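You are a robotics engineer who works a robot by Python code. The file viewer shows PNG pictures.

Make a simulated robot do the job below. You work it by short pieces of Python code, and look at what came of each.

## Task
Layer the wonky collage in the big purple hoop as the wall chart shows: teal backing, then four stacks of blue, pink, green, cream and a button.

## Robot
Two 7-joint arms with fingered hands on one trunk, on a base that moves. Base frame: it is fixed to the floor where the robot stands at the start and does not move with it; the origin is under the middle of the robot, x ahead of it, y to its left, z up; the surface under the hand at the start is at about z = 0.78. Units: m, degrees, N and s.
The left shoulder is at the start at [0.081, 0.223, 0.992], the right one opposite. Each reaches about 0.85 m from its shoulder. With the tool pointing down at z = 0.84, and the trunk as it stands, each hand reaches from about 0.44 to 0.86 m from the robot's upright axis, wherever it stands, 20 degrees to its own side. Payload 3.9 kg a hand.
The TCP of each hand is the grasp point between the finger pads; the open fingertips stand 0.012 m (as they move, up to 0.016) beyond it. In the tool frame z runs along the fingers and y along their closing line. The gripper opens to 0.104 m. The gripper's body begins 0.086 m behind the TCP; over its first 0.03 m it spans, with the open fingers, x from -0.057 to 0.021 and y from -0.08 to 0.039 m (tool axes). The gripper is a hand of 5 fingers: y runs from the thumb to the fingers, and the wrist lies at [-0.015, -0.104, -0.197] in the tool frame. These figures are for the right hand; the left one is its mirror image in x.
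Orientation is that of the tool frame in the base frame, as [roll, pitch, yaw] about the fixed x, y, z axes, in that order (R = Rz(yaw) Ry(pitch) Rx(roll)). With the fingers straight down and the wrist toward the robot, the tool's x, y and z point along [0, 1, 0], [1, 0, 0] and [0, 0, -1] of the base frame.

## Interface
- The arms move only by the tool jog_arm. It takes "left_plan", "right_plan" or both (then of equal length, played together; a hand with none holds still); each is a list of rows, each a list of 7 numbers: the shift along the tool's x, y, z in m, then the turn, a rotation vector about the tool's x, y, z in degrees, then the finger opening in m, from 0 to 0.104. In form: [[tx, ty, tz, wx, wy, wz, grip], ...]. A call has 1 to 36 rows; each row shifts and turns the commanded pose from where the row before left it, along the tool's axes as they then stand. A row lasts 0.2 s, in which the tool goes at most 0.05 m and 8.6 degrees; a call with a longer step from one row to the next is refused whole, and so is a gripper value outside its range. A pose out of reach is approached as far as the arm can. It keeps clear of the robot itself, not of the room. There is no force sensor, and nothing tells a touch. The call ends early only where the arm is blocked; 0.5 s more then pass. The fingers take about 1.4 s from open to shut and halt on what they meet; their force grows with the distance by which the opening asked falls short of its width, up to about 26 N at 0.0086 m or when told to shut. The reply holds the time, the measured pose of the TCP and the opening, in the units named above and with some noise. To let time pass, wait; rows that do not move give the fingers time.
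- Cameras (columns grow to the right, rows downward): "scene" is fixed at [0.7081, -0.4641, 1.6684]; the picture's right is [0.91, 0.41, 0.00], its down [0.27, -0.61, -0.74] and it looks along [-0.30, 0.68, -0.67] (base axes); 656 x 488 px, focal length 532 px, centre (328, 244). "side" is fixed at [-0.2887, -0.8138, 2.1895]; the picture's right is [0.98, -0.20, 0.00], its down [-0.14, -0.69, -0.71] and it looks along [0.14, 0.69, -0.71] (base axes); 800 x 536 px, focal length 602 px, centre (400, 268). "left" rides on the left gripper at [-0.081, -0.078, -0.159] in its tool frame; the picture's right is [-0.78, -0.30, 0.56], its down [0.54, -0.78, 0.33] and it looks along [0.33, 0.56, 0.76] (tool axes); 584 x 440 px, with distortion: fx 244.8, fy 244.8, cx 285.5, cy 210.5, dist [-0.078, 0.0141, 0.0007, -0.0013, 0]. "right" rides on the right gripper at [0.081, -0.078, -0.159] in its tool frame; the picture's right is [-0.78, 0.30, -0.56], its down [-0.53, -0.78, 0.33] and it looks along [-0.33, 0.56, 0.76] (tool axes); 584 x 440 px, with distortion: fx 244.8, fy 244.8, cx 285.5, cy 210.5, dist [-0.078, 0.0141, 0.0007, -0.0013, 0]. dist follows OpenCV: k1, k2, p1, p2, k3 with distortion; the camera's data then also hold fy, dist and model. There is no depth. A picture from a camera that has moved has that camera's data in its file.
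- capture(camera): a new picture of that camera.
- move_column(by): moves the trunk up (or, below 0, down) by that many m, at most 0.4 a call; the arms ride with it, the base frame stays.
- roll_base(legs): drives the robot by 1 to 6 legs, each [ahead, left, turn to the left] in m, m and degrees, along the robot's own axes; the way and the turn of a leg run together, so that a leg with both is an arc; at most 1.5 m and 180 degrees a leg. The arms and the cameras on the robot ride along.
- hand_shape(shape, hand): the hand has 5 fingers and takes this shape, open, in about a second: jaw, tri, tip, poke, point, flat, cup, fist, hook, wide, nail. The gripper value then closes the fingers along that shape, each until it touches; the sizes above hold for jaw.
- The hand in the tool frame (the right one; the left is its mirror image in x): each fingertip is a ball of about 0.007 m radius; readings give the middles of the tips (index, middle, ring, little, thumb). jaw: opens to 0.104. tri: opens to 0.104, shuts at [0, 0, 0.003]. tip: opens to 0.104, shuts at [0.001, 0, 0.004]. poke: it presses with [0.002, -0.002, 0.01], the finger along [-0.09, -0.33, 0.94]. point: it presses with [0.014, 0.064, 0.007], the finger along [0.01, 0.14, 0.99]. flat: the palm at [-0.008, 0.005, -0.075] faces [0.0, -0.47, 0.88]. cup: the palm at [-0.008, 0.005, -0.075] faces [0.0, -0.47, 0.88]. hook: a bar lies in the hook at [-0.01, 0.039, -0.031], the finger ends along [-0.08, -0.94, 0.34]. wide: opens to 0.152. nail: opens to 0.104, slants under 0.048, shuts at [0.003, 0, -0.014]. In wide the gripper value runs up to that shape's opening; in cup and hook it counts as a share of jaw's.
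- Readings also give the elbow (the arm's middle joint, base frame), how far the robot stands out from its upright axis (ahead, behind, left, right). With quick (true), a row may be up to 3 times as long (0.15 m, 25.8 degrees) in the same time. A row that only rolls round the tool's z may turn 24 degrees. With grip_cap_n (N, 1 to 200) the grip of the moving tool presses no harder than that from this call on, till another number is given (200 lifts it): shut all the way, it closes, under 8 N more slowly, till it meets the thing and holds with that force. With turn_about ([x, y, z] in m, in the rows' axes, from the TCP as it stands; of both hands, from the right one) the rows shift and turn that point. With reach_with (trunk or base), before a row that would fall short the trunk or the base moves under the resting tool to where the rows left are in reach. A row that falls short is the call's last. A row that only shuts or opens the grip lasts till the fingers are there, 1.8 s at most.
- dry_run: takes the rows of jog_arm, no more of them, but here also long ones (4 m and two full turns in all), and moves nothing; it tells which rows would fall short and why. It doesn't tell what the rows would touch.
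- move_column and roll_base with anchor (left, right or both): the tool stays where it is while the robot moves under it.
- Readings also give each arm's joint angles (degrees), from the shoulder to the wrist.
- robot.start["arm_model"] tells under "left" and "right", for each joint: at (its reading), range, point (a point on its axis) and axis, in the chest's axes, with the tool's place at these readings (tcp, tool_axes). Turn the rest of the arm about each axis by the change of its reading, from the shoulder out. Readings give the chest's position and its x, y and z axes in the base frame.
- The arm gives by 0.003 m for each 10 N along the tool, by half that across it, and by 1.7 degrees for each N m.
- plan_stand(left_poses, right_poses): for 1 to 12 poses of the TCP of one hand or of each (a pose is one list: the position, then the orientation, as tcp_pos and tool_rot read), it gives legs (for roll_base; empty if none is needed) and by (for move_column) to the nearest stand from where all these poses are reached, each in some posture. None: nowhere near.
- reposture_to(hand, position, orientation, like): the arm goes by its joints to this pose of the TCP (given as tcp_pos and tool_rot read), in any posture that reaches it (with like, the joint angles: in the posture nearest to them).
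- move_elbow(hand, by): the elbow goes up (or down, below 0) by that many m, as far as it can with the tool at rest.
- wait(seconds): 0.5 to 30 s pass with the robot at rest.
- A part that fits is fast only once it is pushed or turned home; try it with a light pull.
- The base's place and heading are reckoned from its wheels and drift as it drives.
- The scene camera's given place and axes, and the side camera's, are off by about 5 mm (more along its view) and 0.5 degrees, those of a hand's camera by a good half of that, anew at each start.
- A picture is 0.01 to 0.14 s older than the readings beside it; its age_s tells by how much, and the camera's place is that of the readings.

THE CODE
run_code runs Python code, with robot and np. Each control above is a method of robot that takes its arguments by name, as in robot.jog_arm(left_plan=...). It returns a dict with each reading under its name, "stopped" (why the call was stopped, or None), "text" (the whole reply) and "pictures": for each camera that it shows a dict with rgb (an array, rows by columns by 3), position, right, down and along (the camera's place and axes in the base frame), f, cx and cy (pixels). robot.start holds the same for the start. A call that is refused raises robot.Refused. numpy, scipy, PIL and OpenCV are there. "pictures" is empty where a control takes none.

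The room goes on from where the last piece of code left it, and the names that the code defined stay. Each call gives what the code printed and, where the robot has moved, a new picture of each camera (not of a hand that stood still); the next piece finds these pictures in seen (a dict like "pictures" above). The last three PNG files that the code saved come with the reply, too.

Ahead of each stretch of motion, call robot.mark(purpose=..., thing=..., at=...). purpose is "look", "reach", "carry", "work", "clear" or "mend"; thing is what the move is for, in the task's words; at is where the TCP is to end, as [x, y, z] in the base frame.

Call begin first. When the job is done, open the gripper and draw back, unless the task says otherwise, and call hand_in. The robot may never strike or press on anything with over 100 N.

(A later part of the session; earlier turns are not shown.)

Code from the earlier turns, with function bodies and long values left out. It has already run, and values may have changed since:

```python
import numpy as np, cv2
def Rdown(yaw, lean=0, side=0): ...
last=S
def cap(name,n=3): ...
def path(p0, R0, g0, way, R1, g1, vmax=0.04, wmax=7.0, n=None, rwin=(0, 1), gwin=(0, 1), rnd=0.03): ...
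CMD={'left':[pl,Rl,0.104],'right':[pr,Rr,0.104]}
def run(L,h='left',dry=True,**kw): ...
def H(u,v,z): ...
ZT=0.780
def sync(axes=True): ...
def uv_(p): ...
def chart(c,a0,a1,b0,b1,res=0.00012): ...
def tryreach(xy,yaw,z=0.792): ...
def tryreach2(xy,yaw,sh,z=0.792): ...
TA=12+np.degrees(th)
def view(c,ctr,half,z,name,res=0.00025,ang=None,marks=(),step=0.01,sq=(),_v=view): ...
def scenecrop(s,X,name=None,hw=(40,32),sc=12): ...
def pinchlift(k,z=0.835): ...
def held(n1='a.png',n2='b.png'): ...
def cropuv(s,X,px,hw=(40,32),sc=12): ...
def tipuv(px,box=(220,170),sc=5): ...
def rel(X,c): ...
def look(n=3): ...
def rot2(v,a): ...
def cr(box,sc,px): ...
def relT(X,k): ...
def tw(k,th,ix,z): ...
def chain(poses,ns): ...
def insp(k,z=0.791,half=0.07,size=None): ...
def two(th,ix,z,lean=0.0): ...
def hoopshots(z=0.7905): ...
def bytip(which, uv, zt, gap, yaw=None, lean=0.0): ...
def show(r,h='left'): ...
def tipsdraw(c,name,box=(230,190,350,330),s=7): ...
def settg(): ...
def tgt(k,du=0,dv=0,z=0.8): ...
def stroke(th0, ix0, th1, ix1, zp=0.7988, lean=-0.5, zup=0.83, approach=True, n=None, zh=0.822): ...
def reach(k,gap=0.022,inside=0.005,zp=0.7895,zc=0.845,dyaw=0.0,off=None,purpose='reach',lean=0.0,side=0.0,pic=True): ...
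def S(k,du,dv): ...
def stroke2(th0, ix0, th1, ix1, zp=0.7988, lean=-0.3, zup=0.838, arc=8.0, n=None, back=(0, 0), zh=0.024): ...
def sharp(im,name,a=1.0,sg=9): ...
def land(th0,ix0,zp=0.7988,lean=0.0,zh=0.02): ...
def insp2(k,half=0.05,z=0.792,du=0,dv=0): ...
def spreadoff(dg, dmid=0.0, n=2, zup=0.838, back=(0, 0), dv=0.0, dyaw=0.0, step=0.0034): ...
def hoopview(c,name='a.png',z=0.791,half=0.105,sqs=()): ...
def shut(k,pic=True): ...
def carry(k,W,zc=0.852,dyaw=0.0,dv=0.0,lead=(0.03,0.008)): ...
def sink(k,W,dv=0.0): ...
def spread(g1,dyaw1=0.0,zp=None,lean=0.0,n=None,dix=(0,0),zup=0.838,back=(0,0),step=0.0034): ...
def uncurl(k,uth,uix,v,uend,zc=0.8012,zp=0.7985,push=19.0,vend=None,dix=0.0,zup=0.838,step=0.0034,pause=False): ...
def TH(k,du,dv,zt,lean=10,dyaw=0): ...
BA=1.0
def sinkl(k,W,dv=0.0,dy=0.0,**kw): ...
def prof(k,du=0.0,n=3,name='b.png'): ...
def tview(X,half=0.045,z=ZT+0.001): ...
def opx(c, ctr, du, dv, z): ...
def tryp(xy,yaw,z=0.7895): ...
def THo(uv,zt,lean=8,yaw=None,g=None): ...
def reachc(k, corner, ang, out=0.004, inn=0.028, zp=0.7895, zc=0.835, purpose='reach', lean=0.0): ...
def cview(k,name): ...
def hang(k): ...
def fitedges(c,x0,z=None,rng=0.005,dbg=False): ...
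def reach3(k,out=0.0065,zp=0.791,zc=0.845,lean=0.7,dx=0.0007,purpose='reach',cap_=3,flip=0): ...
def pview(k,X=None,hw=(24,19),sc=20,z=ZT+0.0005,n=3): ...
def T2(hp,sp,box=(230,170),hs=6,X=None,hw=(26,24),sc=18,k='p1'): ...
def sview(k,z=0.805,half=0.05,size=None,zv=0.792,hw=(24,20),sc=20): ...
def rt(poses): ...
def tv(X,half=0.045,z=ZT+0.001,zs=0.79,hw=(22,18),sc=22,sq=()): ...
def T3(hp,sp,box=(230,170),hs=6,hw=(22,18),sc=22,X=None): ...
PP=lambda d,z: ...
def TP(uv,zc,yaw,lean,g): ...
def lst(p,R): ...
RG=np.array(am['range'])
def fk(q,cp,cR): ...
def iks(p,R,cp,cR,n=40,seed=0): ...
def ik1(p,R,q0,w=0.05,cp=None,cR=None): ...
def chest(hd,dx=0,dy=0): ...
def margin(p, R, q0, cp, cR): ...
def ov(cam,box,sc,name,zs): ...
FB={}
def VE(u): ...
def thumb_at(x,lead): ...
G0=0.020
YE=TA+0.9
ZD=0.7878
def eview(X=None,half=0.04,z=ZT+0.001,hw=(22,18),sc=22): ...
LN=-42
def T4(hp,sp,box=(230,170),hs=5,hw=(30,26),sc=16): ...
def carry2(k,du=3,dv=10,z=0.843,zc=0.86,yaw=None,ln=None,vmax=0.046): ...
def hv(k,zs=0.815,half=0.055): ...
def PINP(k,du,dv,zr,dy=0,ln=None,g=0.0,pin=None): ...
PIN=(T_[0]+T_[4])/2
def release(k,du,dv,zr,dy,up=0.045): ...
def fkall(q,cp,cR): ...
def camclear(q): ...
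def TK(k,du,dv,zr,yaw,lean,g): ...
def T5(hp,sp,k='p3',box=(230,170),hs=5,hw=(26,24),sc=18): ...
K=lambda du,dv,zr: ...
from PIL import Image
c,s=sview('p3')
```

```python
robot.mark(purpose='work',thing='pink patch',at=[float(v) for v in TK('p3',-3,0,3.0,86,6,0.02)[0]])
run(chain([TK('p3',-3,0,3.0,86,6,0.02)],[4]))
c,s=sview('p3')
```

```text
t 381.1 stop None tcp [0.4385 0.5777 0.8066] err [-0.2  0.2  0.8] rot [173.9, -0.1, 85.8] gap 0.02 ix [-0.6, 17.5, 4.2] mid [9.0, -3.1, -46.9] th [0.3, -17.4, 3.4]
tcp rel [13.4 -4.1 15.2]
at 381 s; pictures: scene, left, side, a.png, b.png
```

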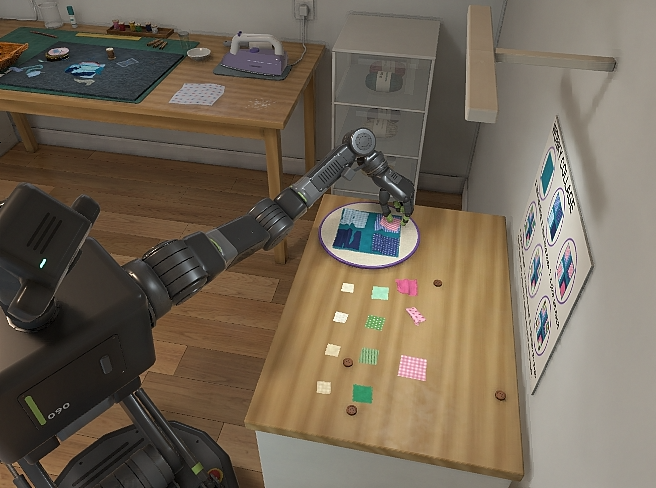

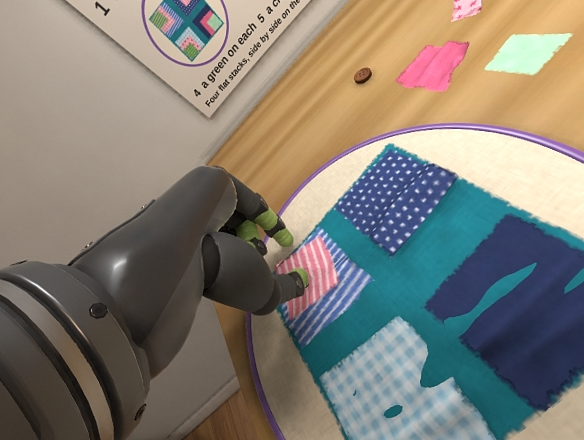

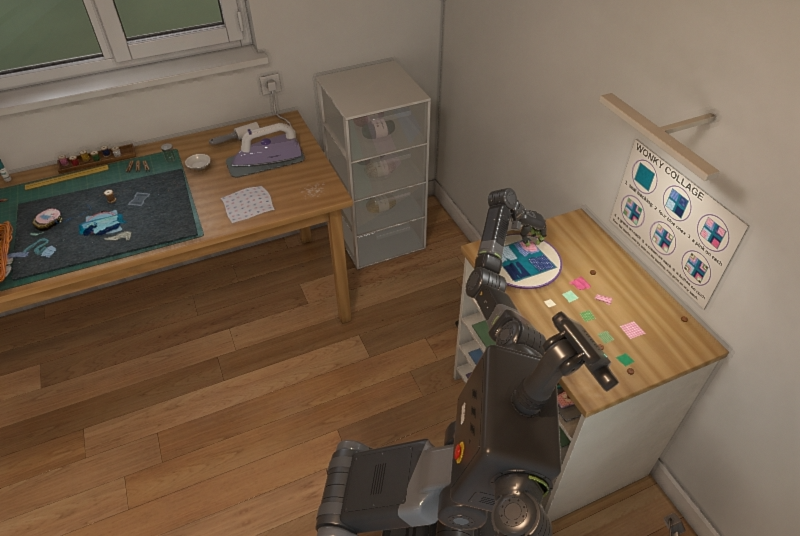

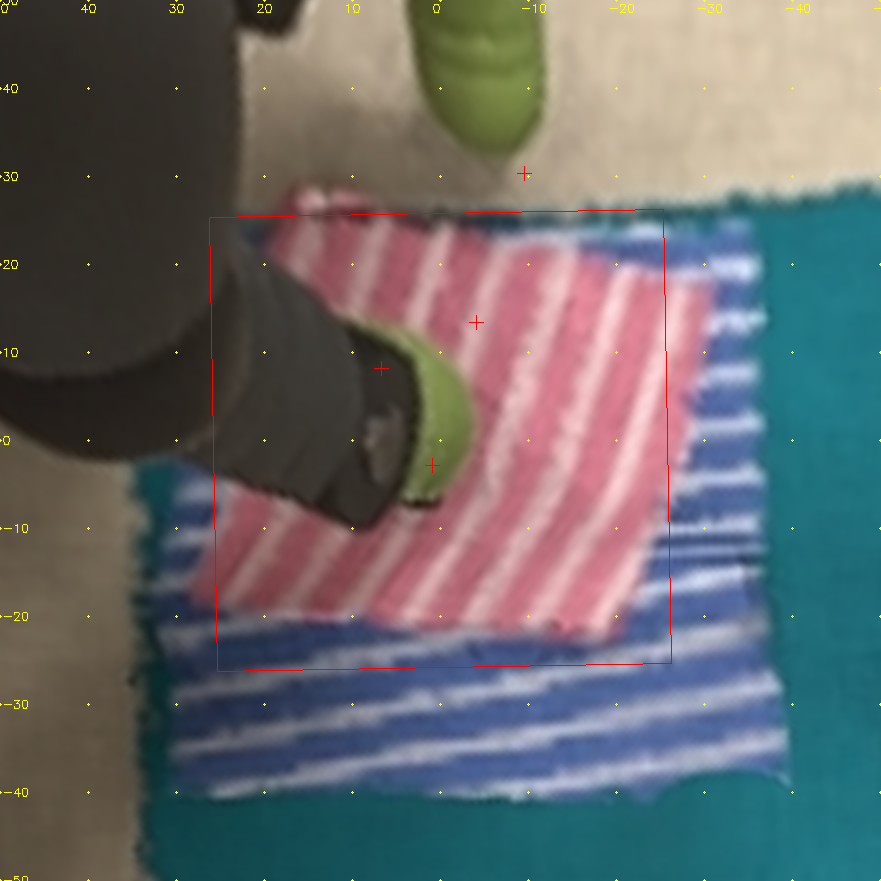

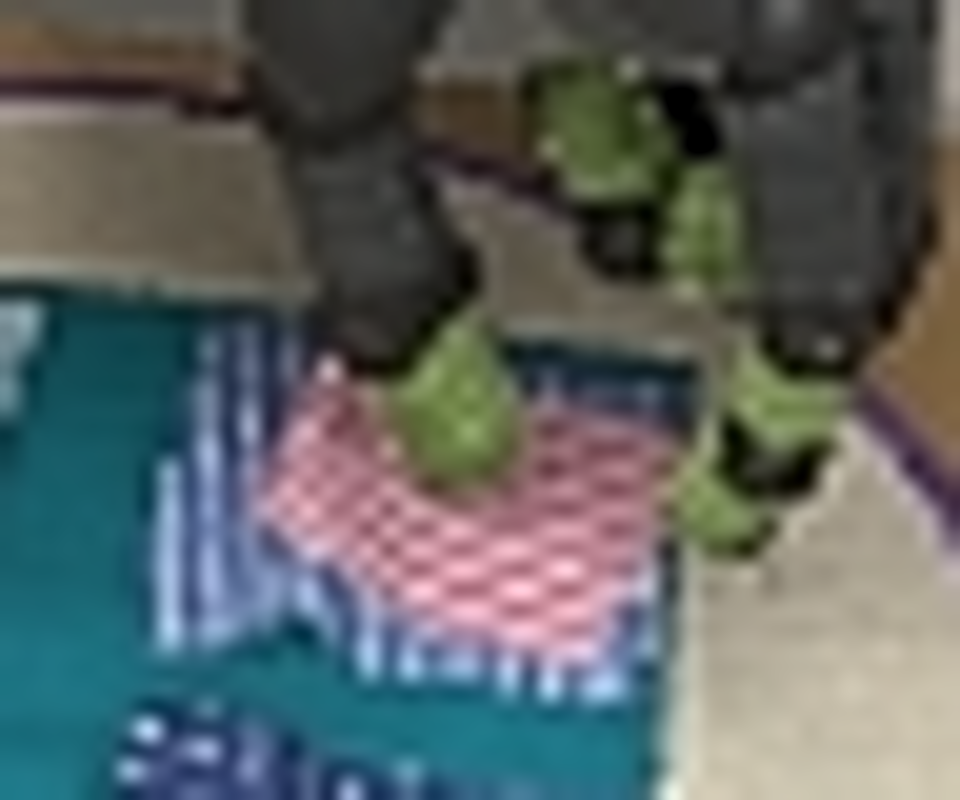

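```python
print(PIN, FB['p3'], uv_(FB['p3'][:2]))
print({k:last[k] for k in last if k not in('pictures','text')})
```

```text
[-0.00345 -0.0032   0.00425] [ 0.60791608  0.17804274 11.37913161  0.05244725] [ 146.7 -383.8]
{'stopped': None, 'time': 381.1, 'left_tcp_pos': [0.4385, 0.5777, 0.8066], 'left_tool_rot': [173.9, -0.1, 85.8], 'left_finger_gap': 0.02, 'left_shape': 'tip', 'left_fingertips': [[-0.0006, 0.0175, 0.0042], [0.009, -0.0031, -0.0469], [0.0252, -0.0069, -0.0548], [0.0363, -0.0084, -0.062], [0.0003, -0.0174, 0.0034]], 'left_joint angles': [-21.9, 60.9, 99.2, 53.9, 69.3, -92.8, -57.1], 'left_elbow': [0.193, 0.344, 0.8833], 'right_tcp_pos': [0.2698, -0.6126, 1.0003], 'right_tool_rot': [179.9, -0.1, 61.1], 'right_finger_gap': 0.1037, 'right_shape': 'jaw', 'right_fingertips': [[0.0059, 0.0578, 0.0028], [-0.0113, 0.0587, 0.0031], [-0.028, 0.0593, -0.0002], [-0.0427, 0.0577, -0.0191], [0.0, -0.0588, 0.0023]], 'right_joint angles': [130.0, 86.2, -69.7, 128.7, -88.7, 102.0, -130.0], 'right_elbow': [-0.0403, -0.7039, 1.0245], "left joints allow a turn about the tool's z of": [20.0, -180.0], 'trunk travel left (down, up)': [-0.13, 0.261], 'robot x, y, heading': [0.0315, -0.1478, -18.8], 'stands out': [0.451, 0.439, 0.883, 0.616], 'chest position': [0.0689, -0.1587, 1.0077], 'chest axes': [[0.9179, -0.3169, -0.2388], [0.3261, 0.9453, -0.0011], [0.2261, -0.0769, 0.9711]]}
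at 381 s; pictures: none, as the robot has not moved
```

```python
cp1=np.array(last['chest position']); cR1=np.array(last['chest axes']).T
qn=np.array(last['left_joint angles'])
print(fk(qn,cp1,cR1)[0], RG.tolist())
def LP(k,a,b,zr,yaw0,ln,dy=0,g=0.0,pin=None):
    y=np.radians(yaw0); d=np.array([np.sin(y),-np.cos(y),0]); x=np.array([np.cos(y),np.sin(y),0])
    R=Rdown(yaw0+dy,ln); pin=PIN if pin is None else pin
    return np.array(tgt(k,0,0,0.791+zr/1000))+d*a/1000+x*b/1000-R@pin,R,g
Y1=TA+BA; Y2=Y1+90
for k in ['p1','p2','p4']:
    for y in (Y1,Y2):
        for ln in (-20,-30,-42):
            o=[]
            for a,zr in ((-20,45),(17,16)):
                p,R,_=LP(k,a,0,zr,y,ln); q,e=ik1(p,R,qn,cp=cp1,cR=cR1); o.append((round(e,1),camclear(q),q[4:].round().tolist()))
            print(k,round(y),ln,o)
```

```text
[0.43730882 0.57804264 0.80910141] [[-66.0, 170.0], [-23.0, 147.0], [-147.0, 147.0], [2.0, 144.0], [-164.0, 164.0], [-115.0, 115.0], [-172.0, 172.0]]
p1 13 -20 [(np.float64(0.1), (19, 105), [95.0, -114.0, -100.0]), (np.float64(0.1), (8, 106), [92.0, -114.0, -93.0])]
p1 13 -30 [(np.float64(0.1), (13, 106), [85.0, -114.0, -96.0]), (np.float64(0.0), (4, 107), [83.0, -114.0, -90.0])]
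p1 13 -42 [(np.float64(0.0), (7, 107), [74.0, -114.0, -92.0]), (np.float64(0.1), (6, 107), [72.0, -114.0, -86.0])]
p1 103 -20 [(np.float64(0.1), (97, 45), [67.0, -114.0, -16.0]), (np.float64(0.1), (95, 48), [59.0, -113.0, -19.0])]
p1 103 -30 [(np.float64(0.1), (99, 41), [72.0, -114.0, -13.0]), (np.float64(0.1), (97, 44), [62.0, -114.0, -16.0])]
p1 103 -42 [(np.float64(0.1), (100, 38), [77.0, -114.0, -11.0]), (np.float64(0.1), (98, 41), [69.0, -114.0, -13.0])]
p2 13 -20 [(np.float64(7.0), (54, 92), [83.0, -114.0, -123.0]), (np.float64(0.1), (42, 98), [85.0, -114.0, -115.0])]
p2 13 -30 [(np.float64(0.1), (47, 96), [74.0, -114.0, -118.0]), (np.float64(0.1), (35, 101), [74.0, -114.0, -110.0])]
p2 13 -42 [(np.float64(0.1), (40, 99), [64.0, -112.0, -113.0]), (np.float64(0.1), (29, 103), [66.0, -111.0, -105.0])]
p2 103 -20 [(np.float64(0.0), (79, 72), [56.0, -111.0, -37.0]), (np.float64(0.0), (82, 68), [56.0, -105.0, -36.0])]
p2 103 -30 [(np.float64(0.0), (78, 73), [54.0, -114.0, -37.0]), (np.float64(0.0), (80, 70), [53.0, -108.0, -36.0])]
p2 103 -42 [(np.float64(0.0), (79, 72), [58.0, -114.0, -36.0]), (np.float64(0.0), (77, 73), [51.0, -110.0, -38.0])]
p4 13 -20 [(np.float64(0.1), (26, 104), [86.0, -114.0, -104.0]), (np.float64(0.0), (13, 106), [83.0, -114.0, -97.0])]
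p4 13 -30 [(np.float64(0.1), (18, 105), [76.0, -114.0, -100.0]), (np.float64(0.0), (10, 106), [77.0, -111.0, -92.0])]
p4 13 -42 [(np.float64(0.0), (12, 106), [68.0, -112.0, -94.0]), (np.float64(0.0), (14, 106), [71.0, -108.0, -86.0])]
p4 103 -20 [(np.float64(0.1), (98, 42), [60.0, -109.0, -16.0]), (np.float64(0.1), (100, 36), [62.0, -101.0, -16.0])]
p4 103 -30 [(np.float64(0.1), (97, 44), [61.0, -113.0, -16.0]), (np.float64(0.1), (100, 38), [65.0, -104.0, -16.0])]
p4 103 -42 [(np.float64(0.1), (96, 46), [66.0, -114.0, -17.0]), (np.float64(0.1), (98, 42), [73.0, -104.0, -18.0])]
at 381 s; pictures: none, as the robot has not moved
```

```python
x=FB['p3'].copy(); th=thumb_at(x,0.019); print(th)
p1_,R1_,_=TP(th,ZD+0.012,x[2],5,G0)
p,R,g=CMD['left']
robot.mark(purpose='reach',thing='pink patch',at=[float(v) for v in TP(th,ZD,x[2],5,G0)[0]])
L=[(p+[0,0,0.008],R,g)]+path(p+[0,0,0.008],R,g,[p+[0.005,-0.01,0.05],p1_+[-0.01,0.02,0.045],p1_],R1_,G0,rwin=(0.12,0.9),vmax=0.046)
print(len(L))
run(L,grip_cap_n=8)
c=look(3); x2=fitedges(c,x,dbg=True); print(x2,uv_(x2[:2]),last['left_joint angles'])
view(c,x2[:2],0.045,ZT+0.001,'a.png',res=0.045/440,sq=[tuple(x2)],marks=[c['tcp']+c['R']@c['tips'][i] for i in (0,4)])
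s=cap('scene',4); scenecrop(s,np.array(H(0,0,0.79)),'b.png',hw=(50,40),sc=10)
```

```text
[ 146.6 -391. ]
20
t 385.4 stop None tcp [0.6126 0.1533 0.8043] err [-0.2 -0.6 -0. ] rot [175.2, 0.1, 11.3] gap 0.02 ix [-0.6, 17.5, 4.2] mid [9.0, -3.1, -46.9] th [0.3, -17.4, 3.4]
edges [5 9 9 8] rms 0.13 d [ 0.7 -0.8 -0.6 -1.2]
[ 0.60857932  0.17720958 10.7796357   0.0512713 ] [ 147.1 -384.7] [-13.6, 91.6, 25.1, 86.3, 130.6, -70.4, -70.5]
at 385 s; pictures: scene, left, side, a.png, b.png
```

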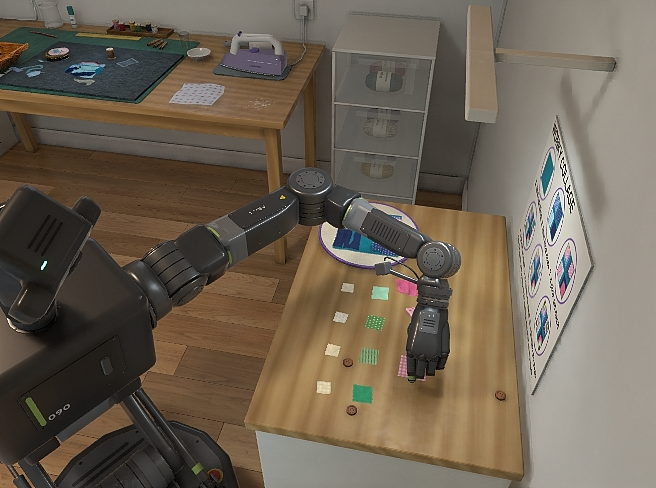

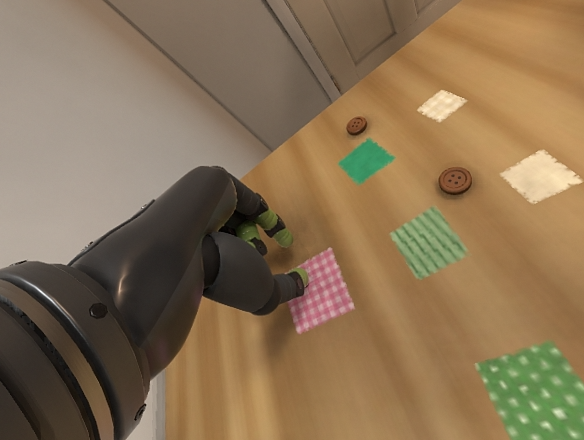

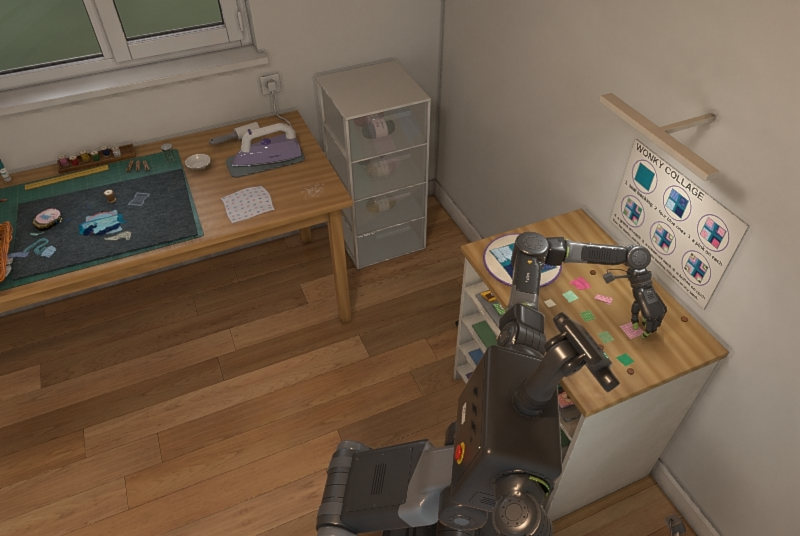

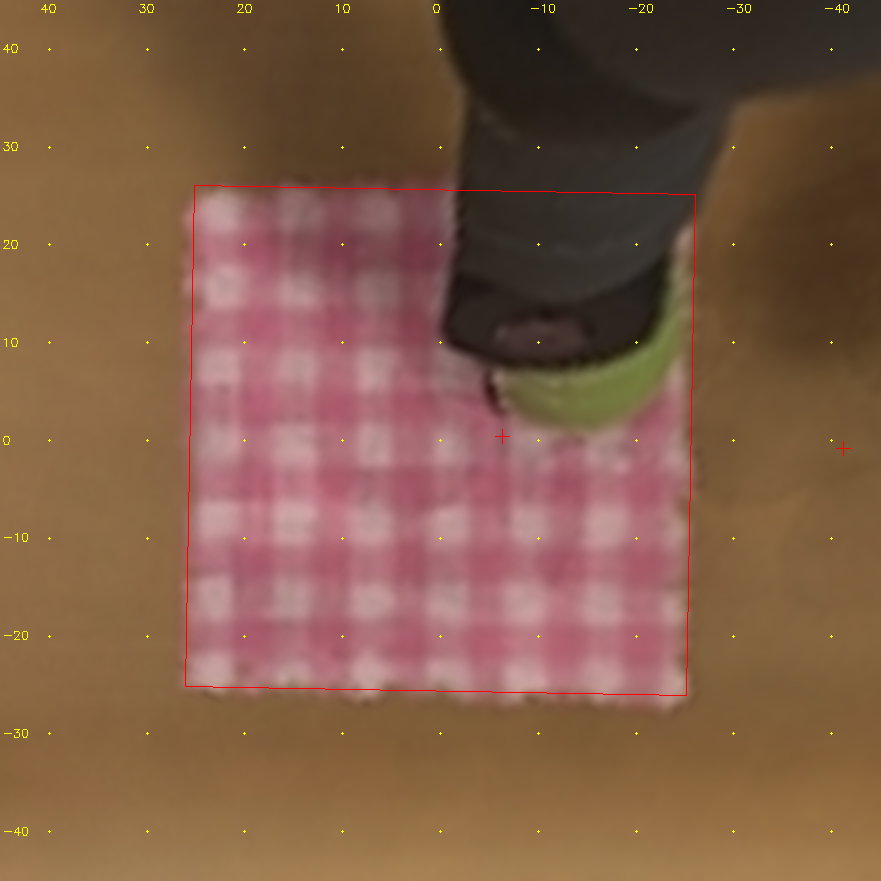

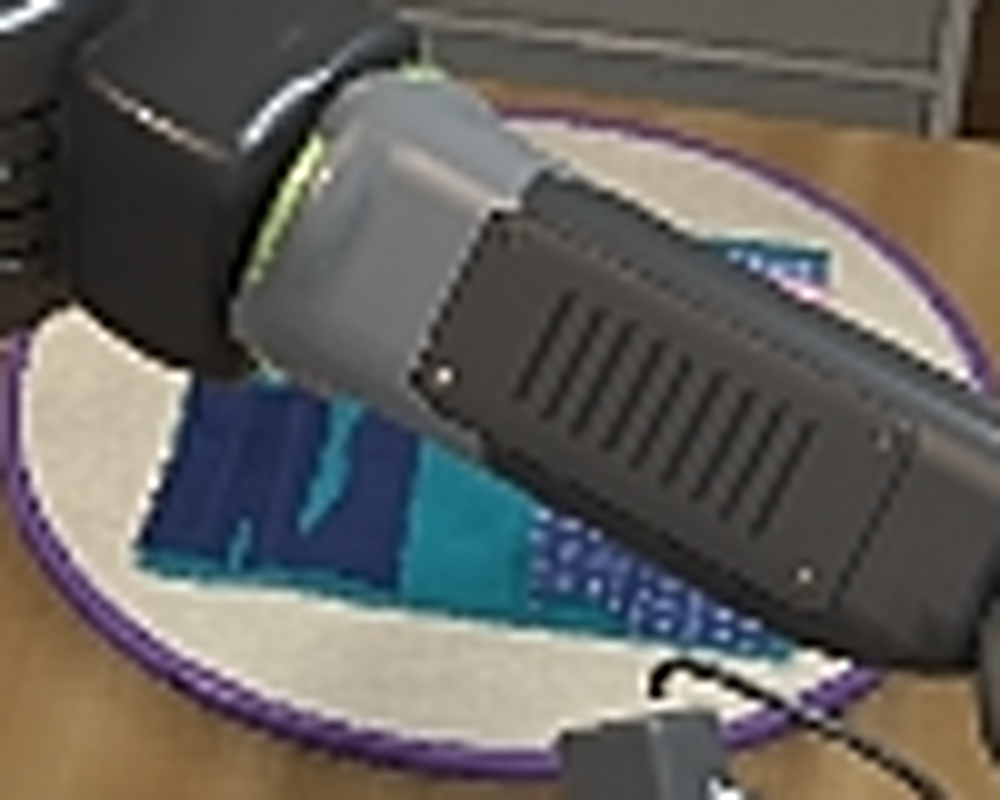

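```python
def slide(th,yaw0,way,vmax=20,yaw1=None,z=None):
    # thumb on the patch at th (hoop mm); slides along way (list of uv mm)
    z=ZD if z is None else z; yaw1=YE if yaw1 is None else yaw1
    I=np.eye(3); P=path(np.r_[th/1000,0],I,0,[np.r_[np.array(w)/1000,0] for w in way],I,0,vmax=vmax/1000)
    n=len(P); return [TP(q[0][:2]*1000,z,yaw0+(yaw1-yaw0)*min(1,(i+1)/(0.8*n)),5,G0) for i,q in enumerate(P)]
th=thumb_at(x2,0.019); ue=th[0]+2
robot.mark(purpose='carry',thing='pink patch',at=[float(v) for v in TP((ue,VE(ue)+25),ZD,YE,5,G0)[0]])
L=[TP(th,ZD+0.004,x2[2],5,G0),TP(th,ZD,x2[2],5,G0)]+slide(th,x2[2],[(ue,VE(ue)+25)])
print(len(L)); run(L)
c,s=eview()
x3=fitedges(c,np.r_[H(ue/1000,(VE(ue)+25+6)/1000,0)[:2],YE,0.0515],dbg=True); print(uv_(x3[:2]),x3[2], 'lead',uv_(c['tcp']+c['R']@c['tips'][4])[1]-(uv_(x3[:2])[1]-x3[3]*500))
```

```text
12
t 388.2 stop None tcp [0.6456 0.0111 0.7942] err [0.3 0.1 1.9] rot [175.3, 0.3, 12.6] gap 0.0198 ix [-0.6, 17.5, 4.2] mid [9.0, -3.1, -46.9] th [0.3, -17.4, 3.4]
thumb [ 149.5 -537.7] in from edge 24.8 z 8.7 | index [ 149.2 -572.5] 10.8
edges [4 9 9 9] rms 0.23 d [-0.4  0.2  0.1 -0.2]
[ 148.7 -531.2] 12.773839207589788 lead 19.154492334660745
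at 388 s; pictures: scene, left, side, a.png, b.png
```

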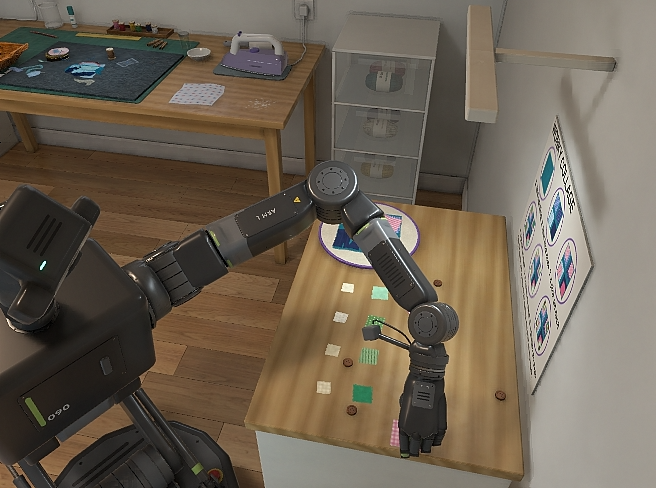

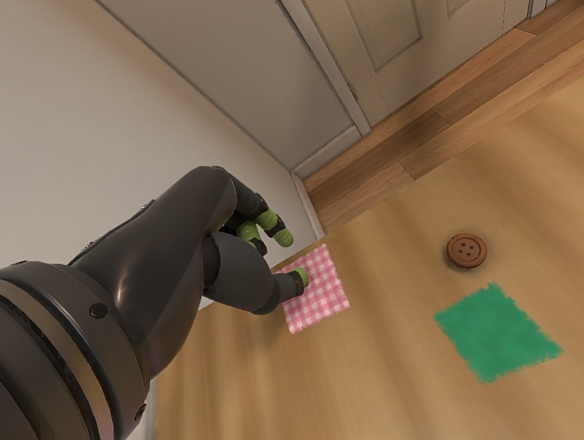

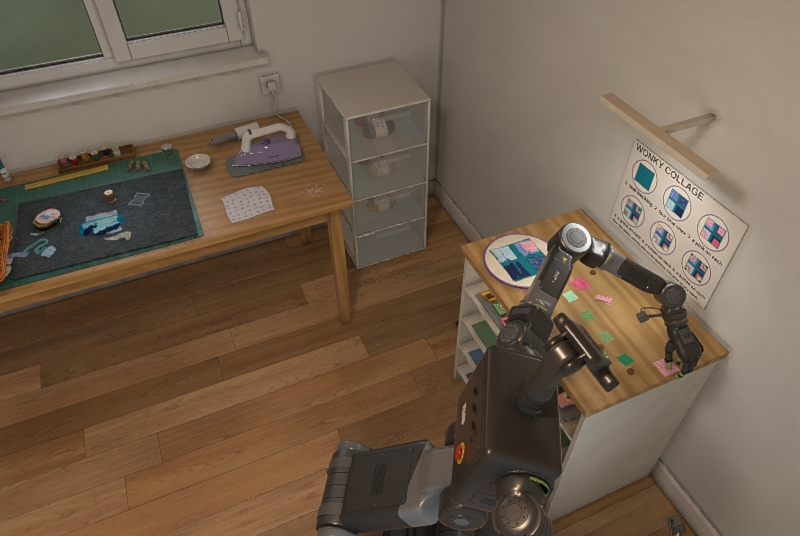

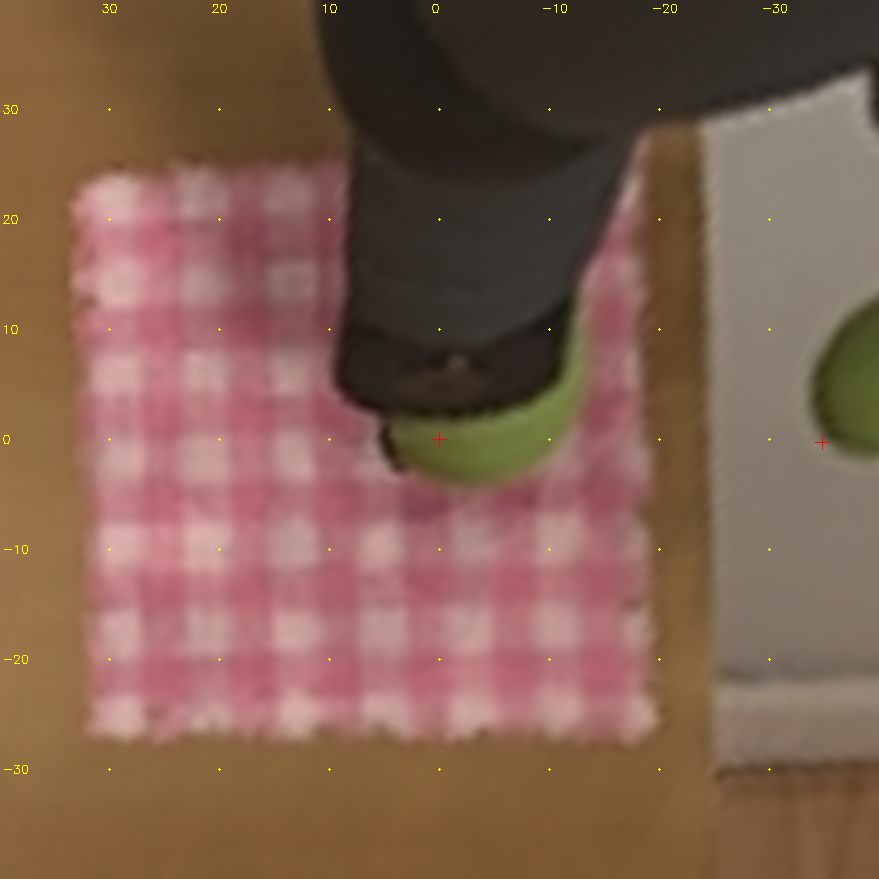

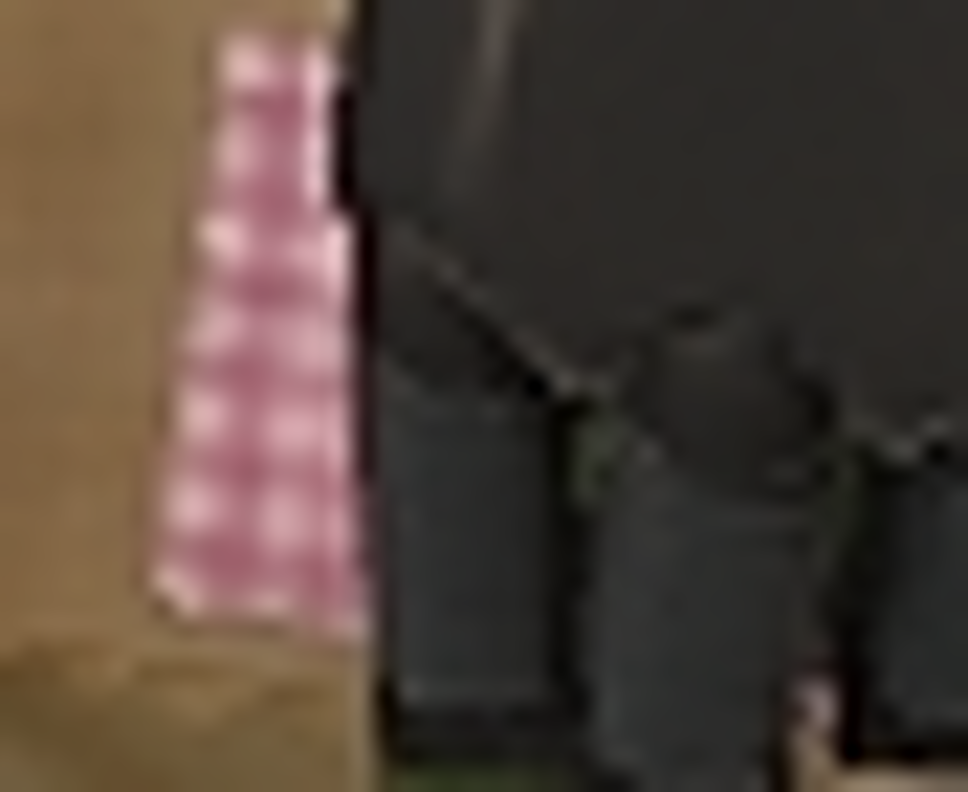

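```python
def tilt(ue,l0=5,z=None,tv_=(0.22,0.45,0.65,0.82,0.94,1),tr_=(0.15,0.33,0.51,0.69,0.86,1),v0=25):
    z=ZD if z is None else z
    return [TP((ue,VE(ue)+v0-(v0-2)*a),z,YE,l0+(LN-l0)*b,G0) for a,b in zip(tv_,tr_)]
def close(ue,z=None):
    z=ZD if z is None else z
    return [TP((ue,VE(ue)+a),z,YE,LN,g) for a,g in ((1.5,0.014),(1.2,0.007),(1.2,0.0),(1.2,0.0))]
robot.mark(purpose='reach',thing='pink patch',at=[float(v) for v in close(ue)[-1][0]])
v0=VE(ue)+25
L=[TP((ue,v0),ZD+0.004,YE,2,G0),TP((ue,v0+1),ZD+0.004,YE,-4,G0),TP((ue,v0+1),ZD,YE,-5,G0)]+tilt(ue,-5,v0=26)
run(L); c,s=eview()
```

```text
t 391.2 stop None tcp [ 0.6492 -0.0099  0.7781] err [-0.3 -0.5 -0.1] rot [-138.1, -0.1, 12.9] gap 0.0206 ix [-0.6, 17.5, 4.2] mid [9.0, -3.1, -46.9] th [0.3, -17.4, 3.4]
thumb [ 149.3 -560.1] in from edge 2.4 z 7.3 | index [ 149.  -585.5] -16.6
at 391 s; pictures: scene, left, side, a.png, b.png
```

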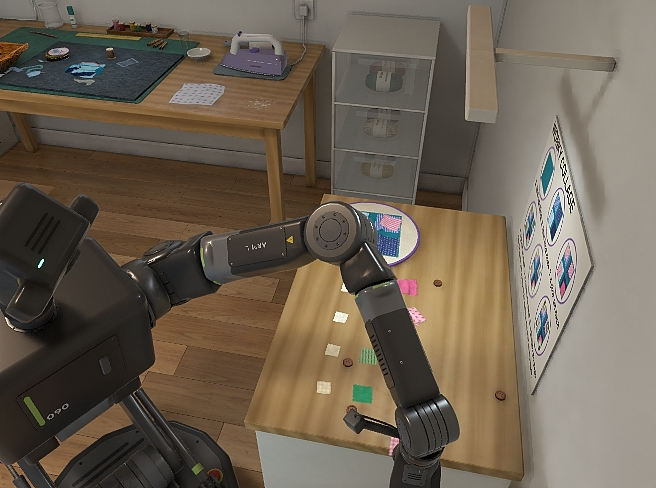

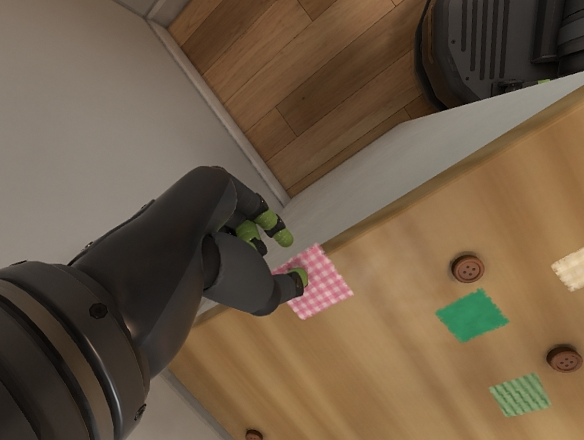

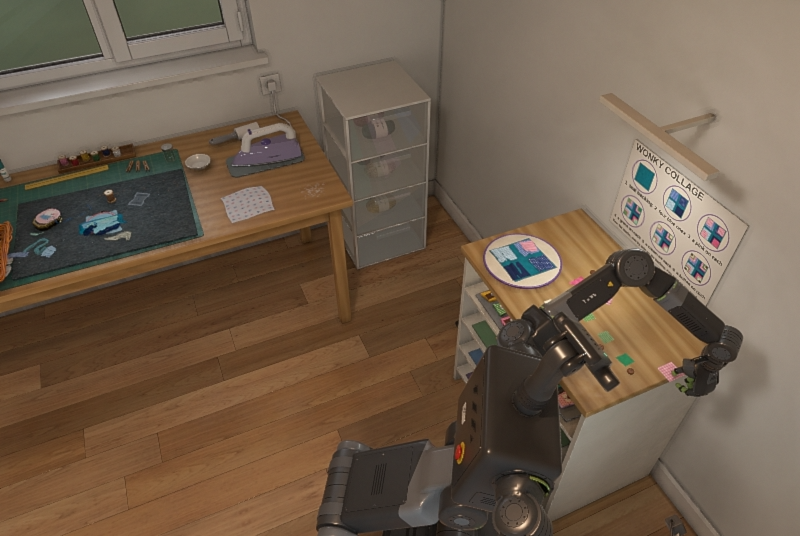

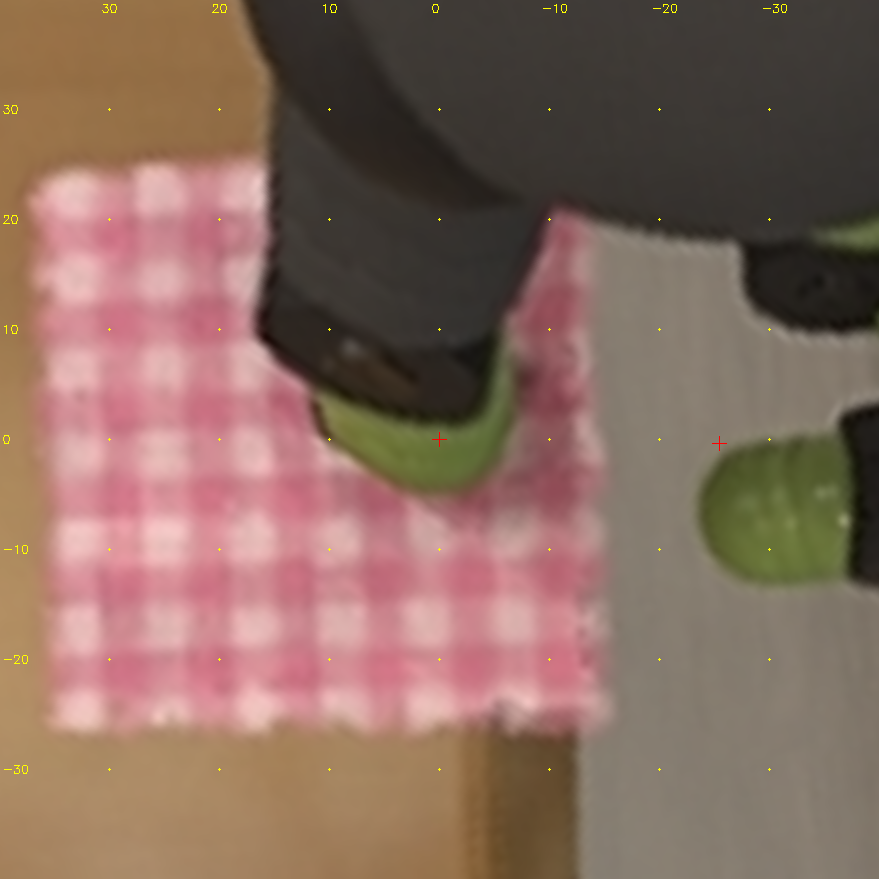

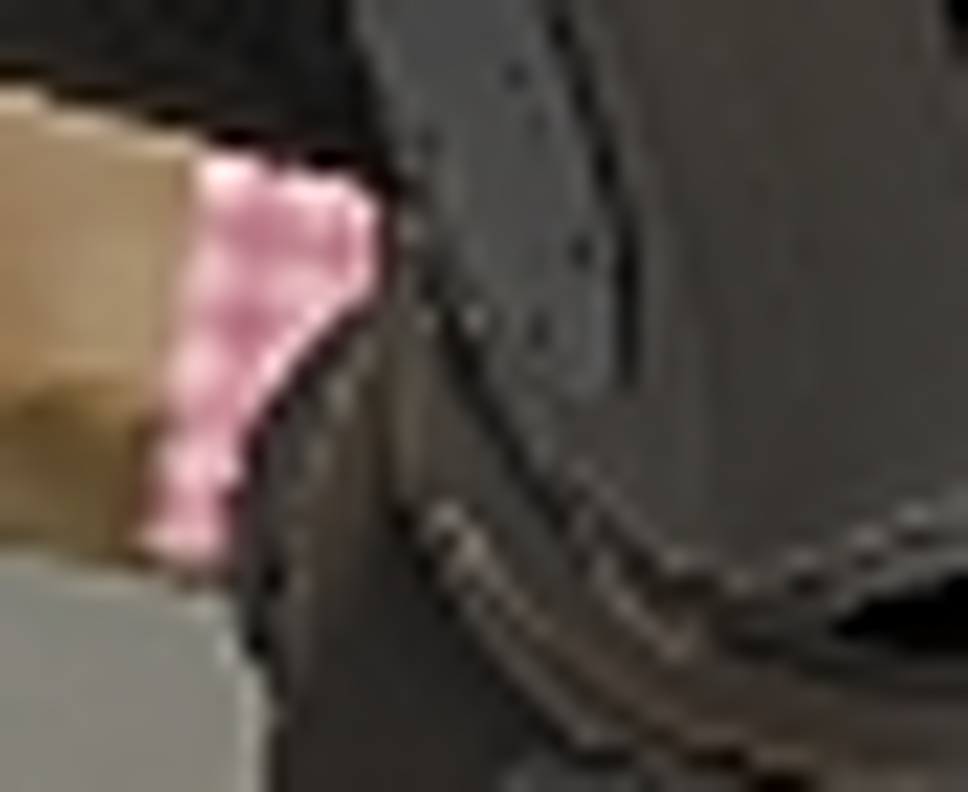

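```python
run(close(ue),grip_cap_n=8); c,s=eview()
```

```text
t 392.4 stop None tcp [ 0.6479 -0.004   0.7848] err [-0.1 -1.1 -0. ] rot [-138.1, -0.1, 12.9] gap 0.0 ix [-1.4, 5.6, 4.9] mid [9.0, -3.1, -46.9] th [-0.4, -8.5, 3.5]
thumb [ 148.5 -560.6] in from edge 1.9 z 8.8 | index [ 147.7 -570.2] -1.7
at 393 s; pictures: scene, left, side, a.png, b.png
```

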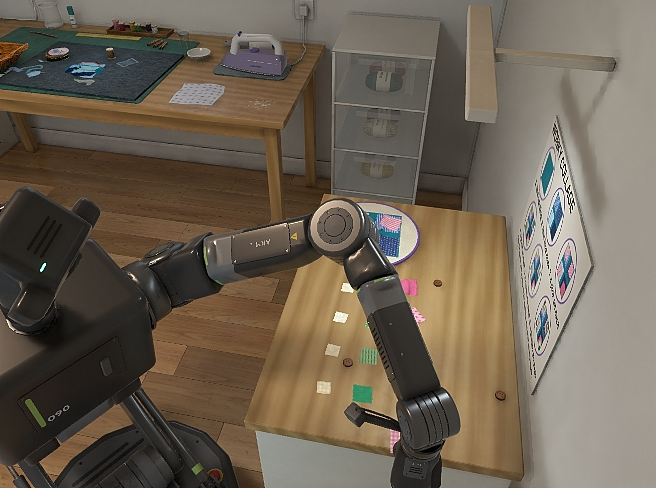

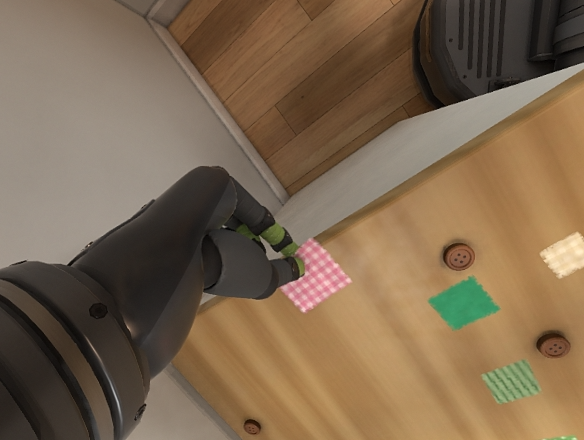

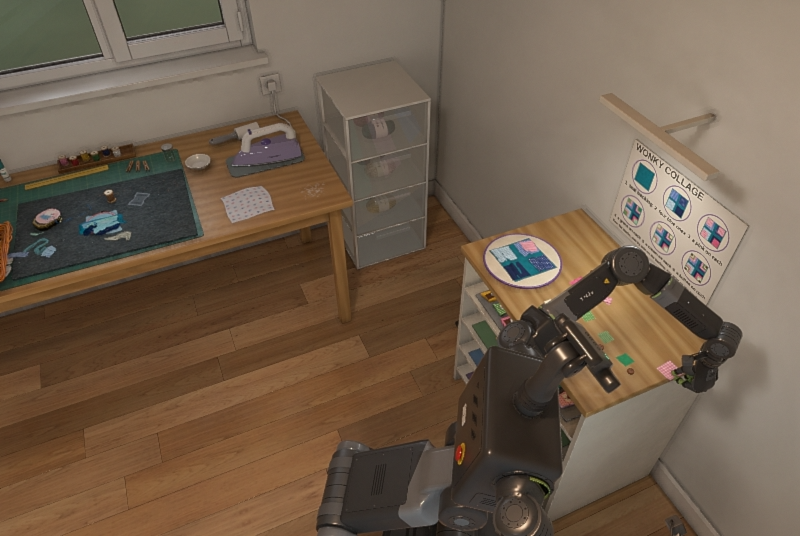

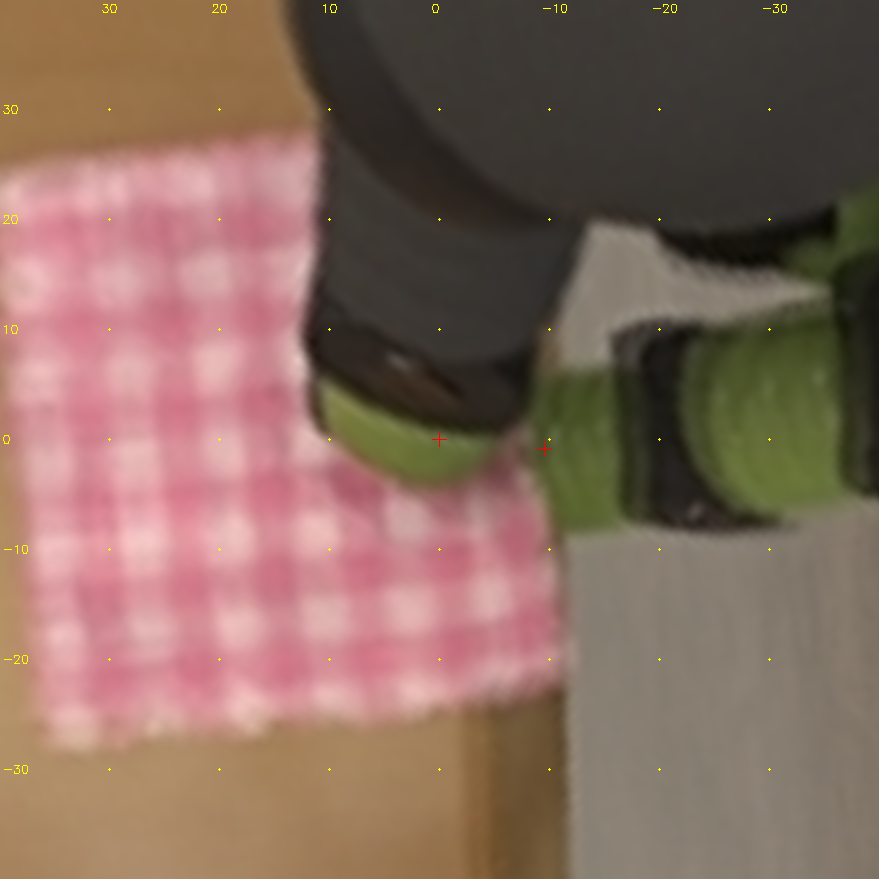

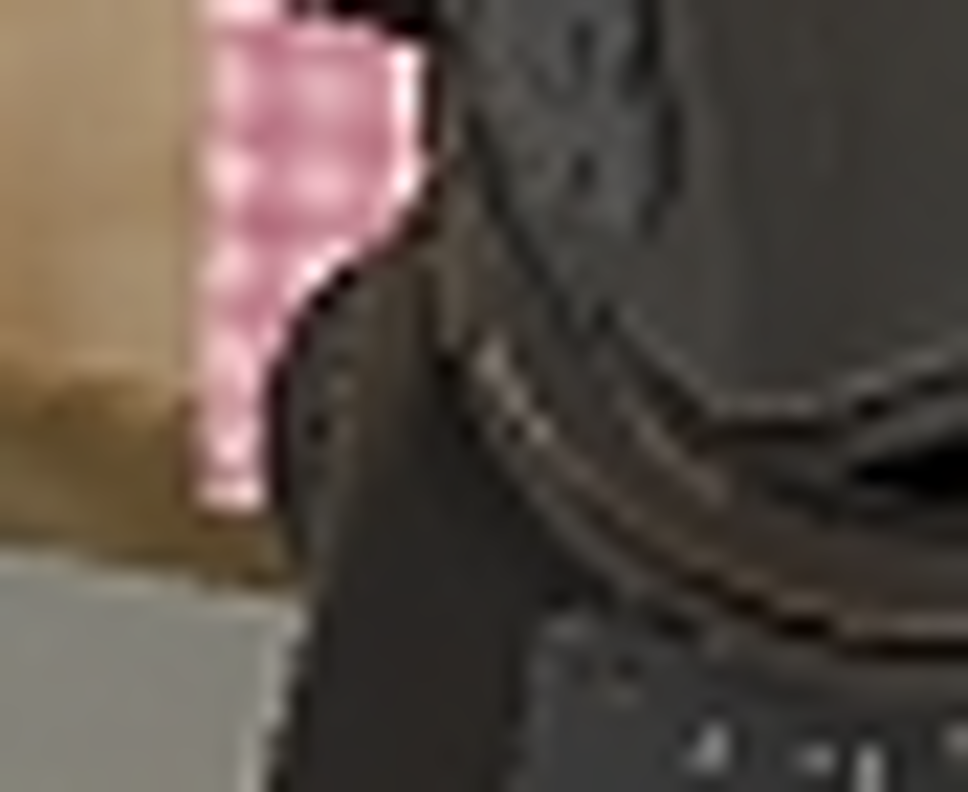

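```python
def lift(ue,W=((1.2,.005),(2,.015),(8,.03),(20,.046))):
    return [TP((ue,VE(ue)+a),ZD+dz,YE,LN,0.0) for a,dz in W]
robot.mark(purpose='carry',thing='pink patch',at=[float(v) for v in LP('p2',16,0,17,Y2,-32)[0]])
run(lift(ue)); c=look(3); tipsdraw(c,'c.png',box=(230,170,400,340),s=5); s=cap('scene',4); scenecrop(s,c['tcp']+[0,0,-0.01],'b.png',hw=(30,26),sc=16)
```

```text
t 394.8 stop None tcp [0.6449 0.016  0.8289] err [ 0.7  0.5 -1.9] rot [-138.1, 0.0, 12.9] gap 0.0 ix [-2.2, 4.3, 4.6] mid [7.7, -3.1, -58.0] th [0.8, -9.2, 4.1]
at 399 s; pictures: scene, left, side, c.png, b.png
```

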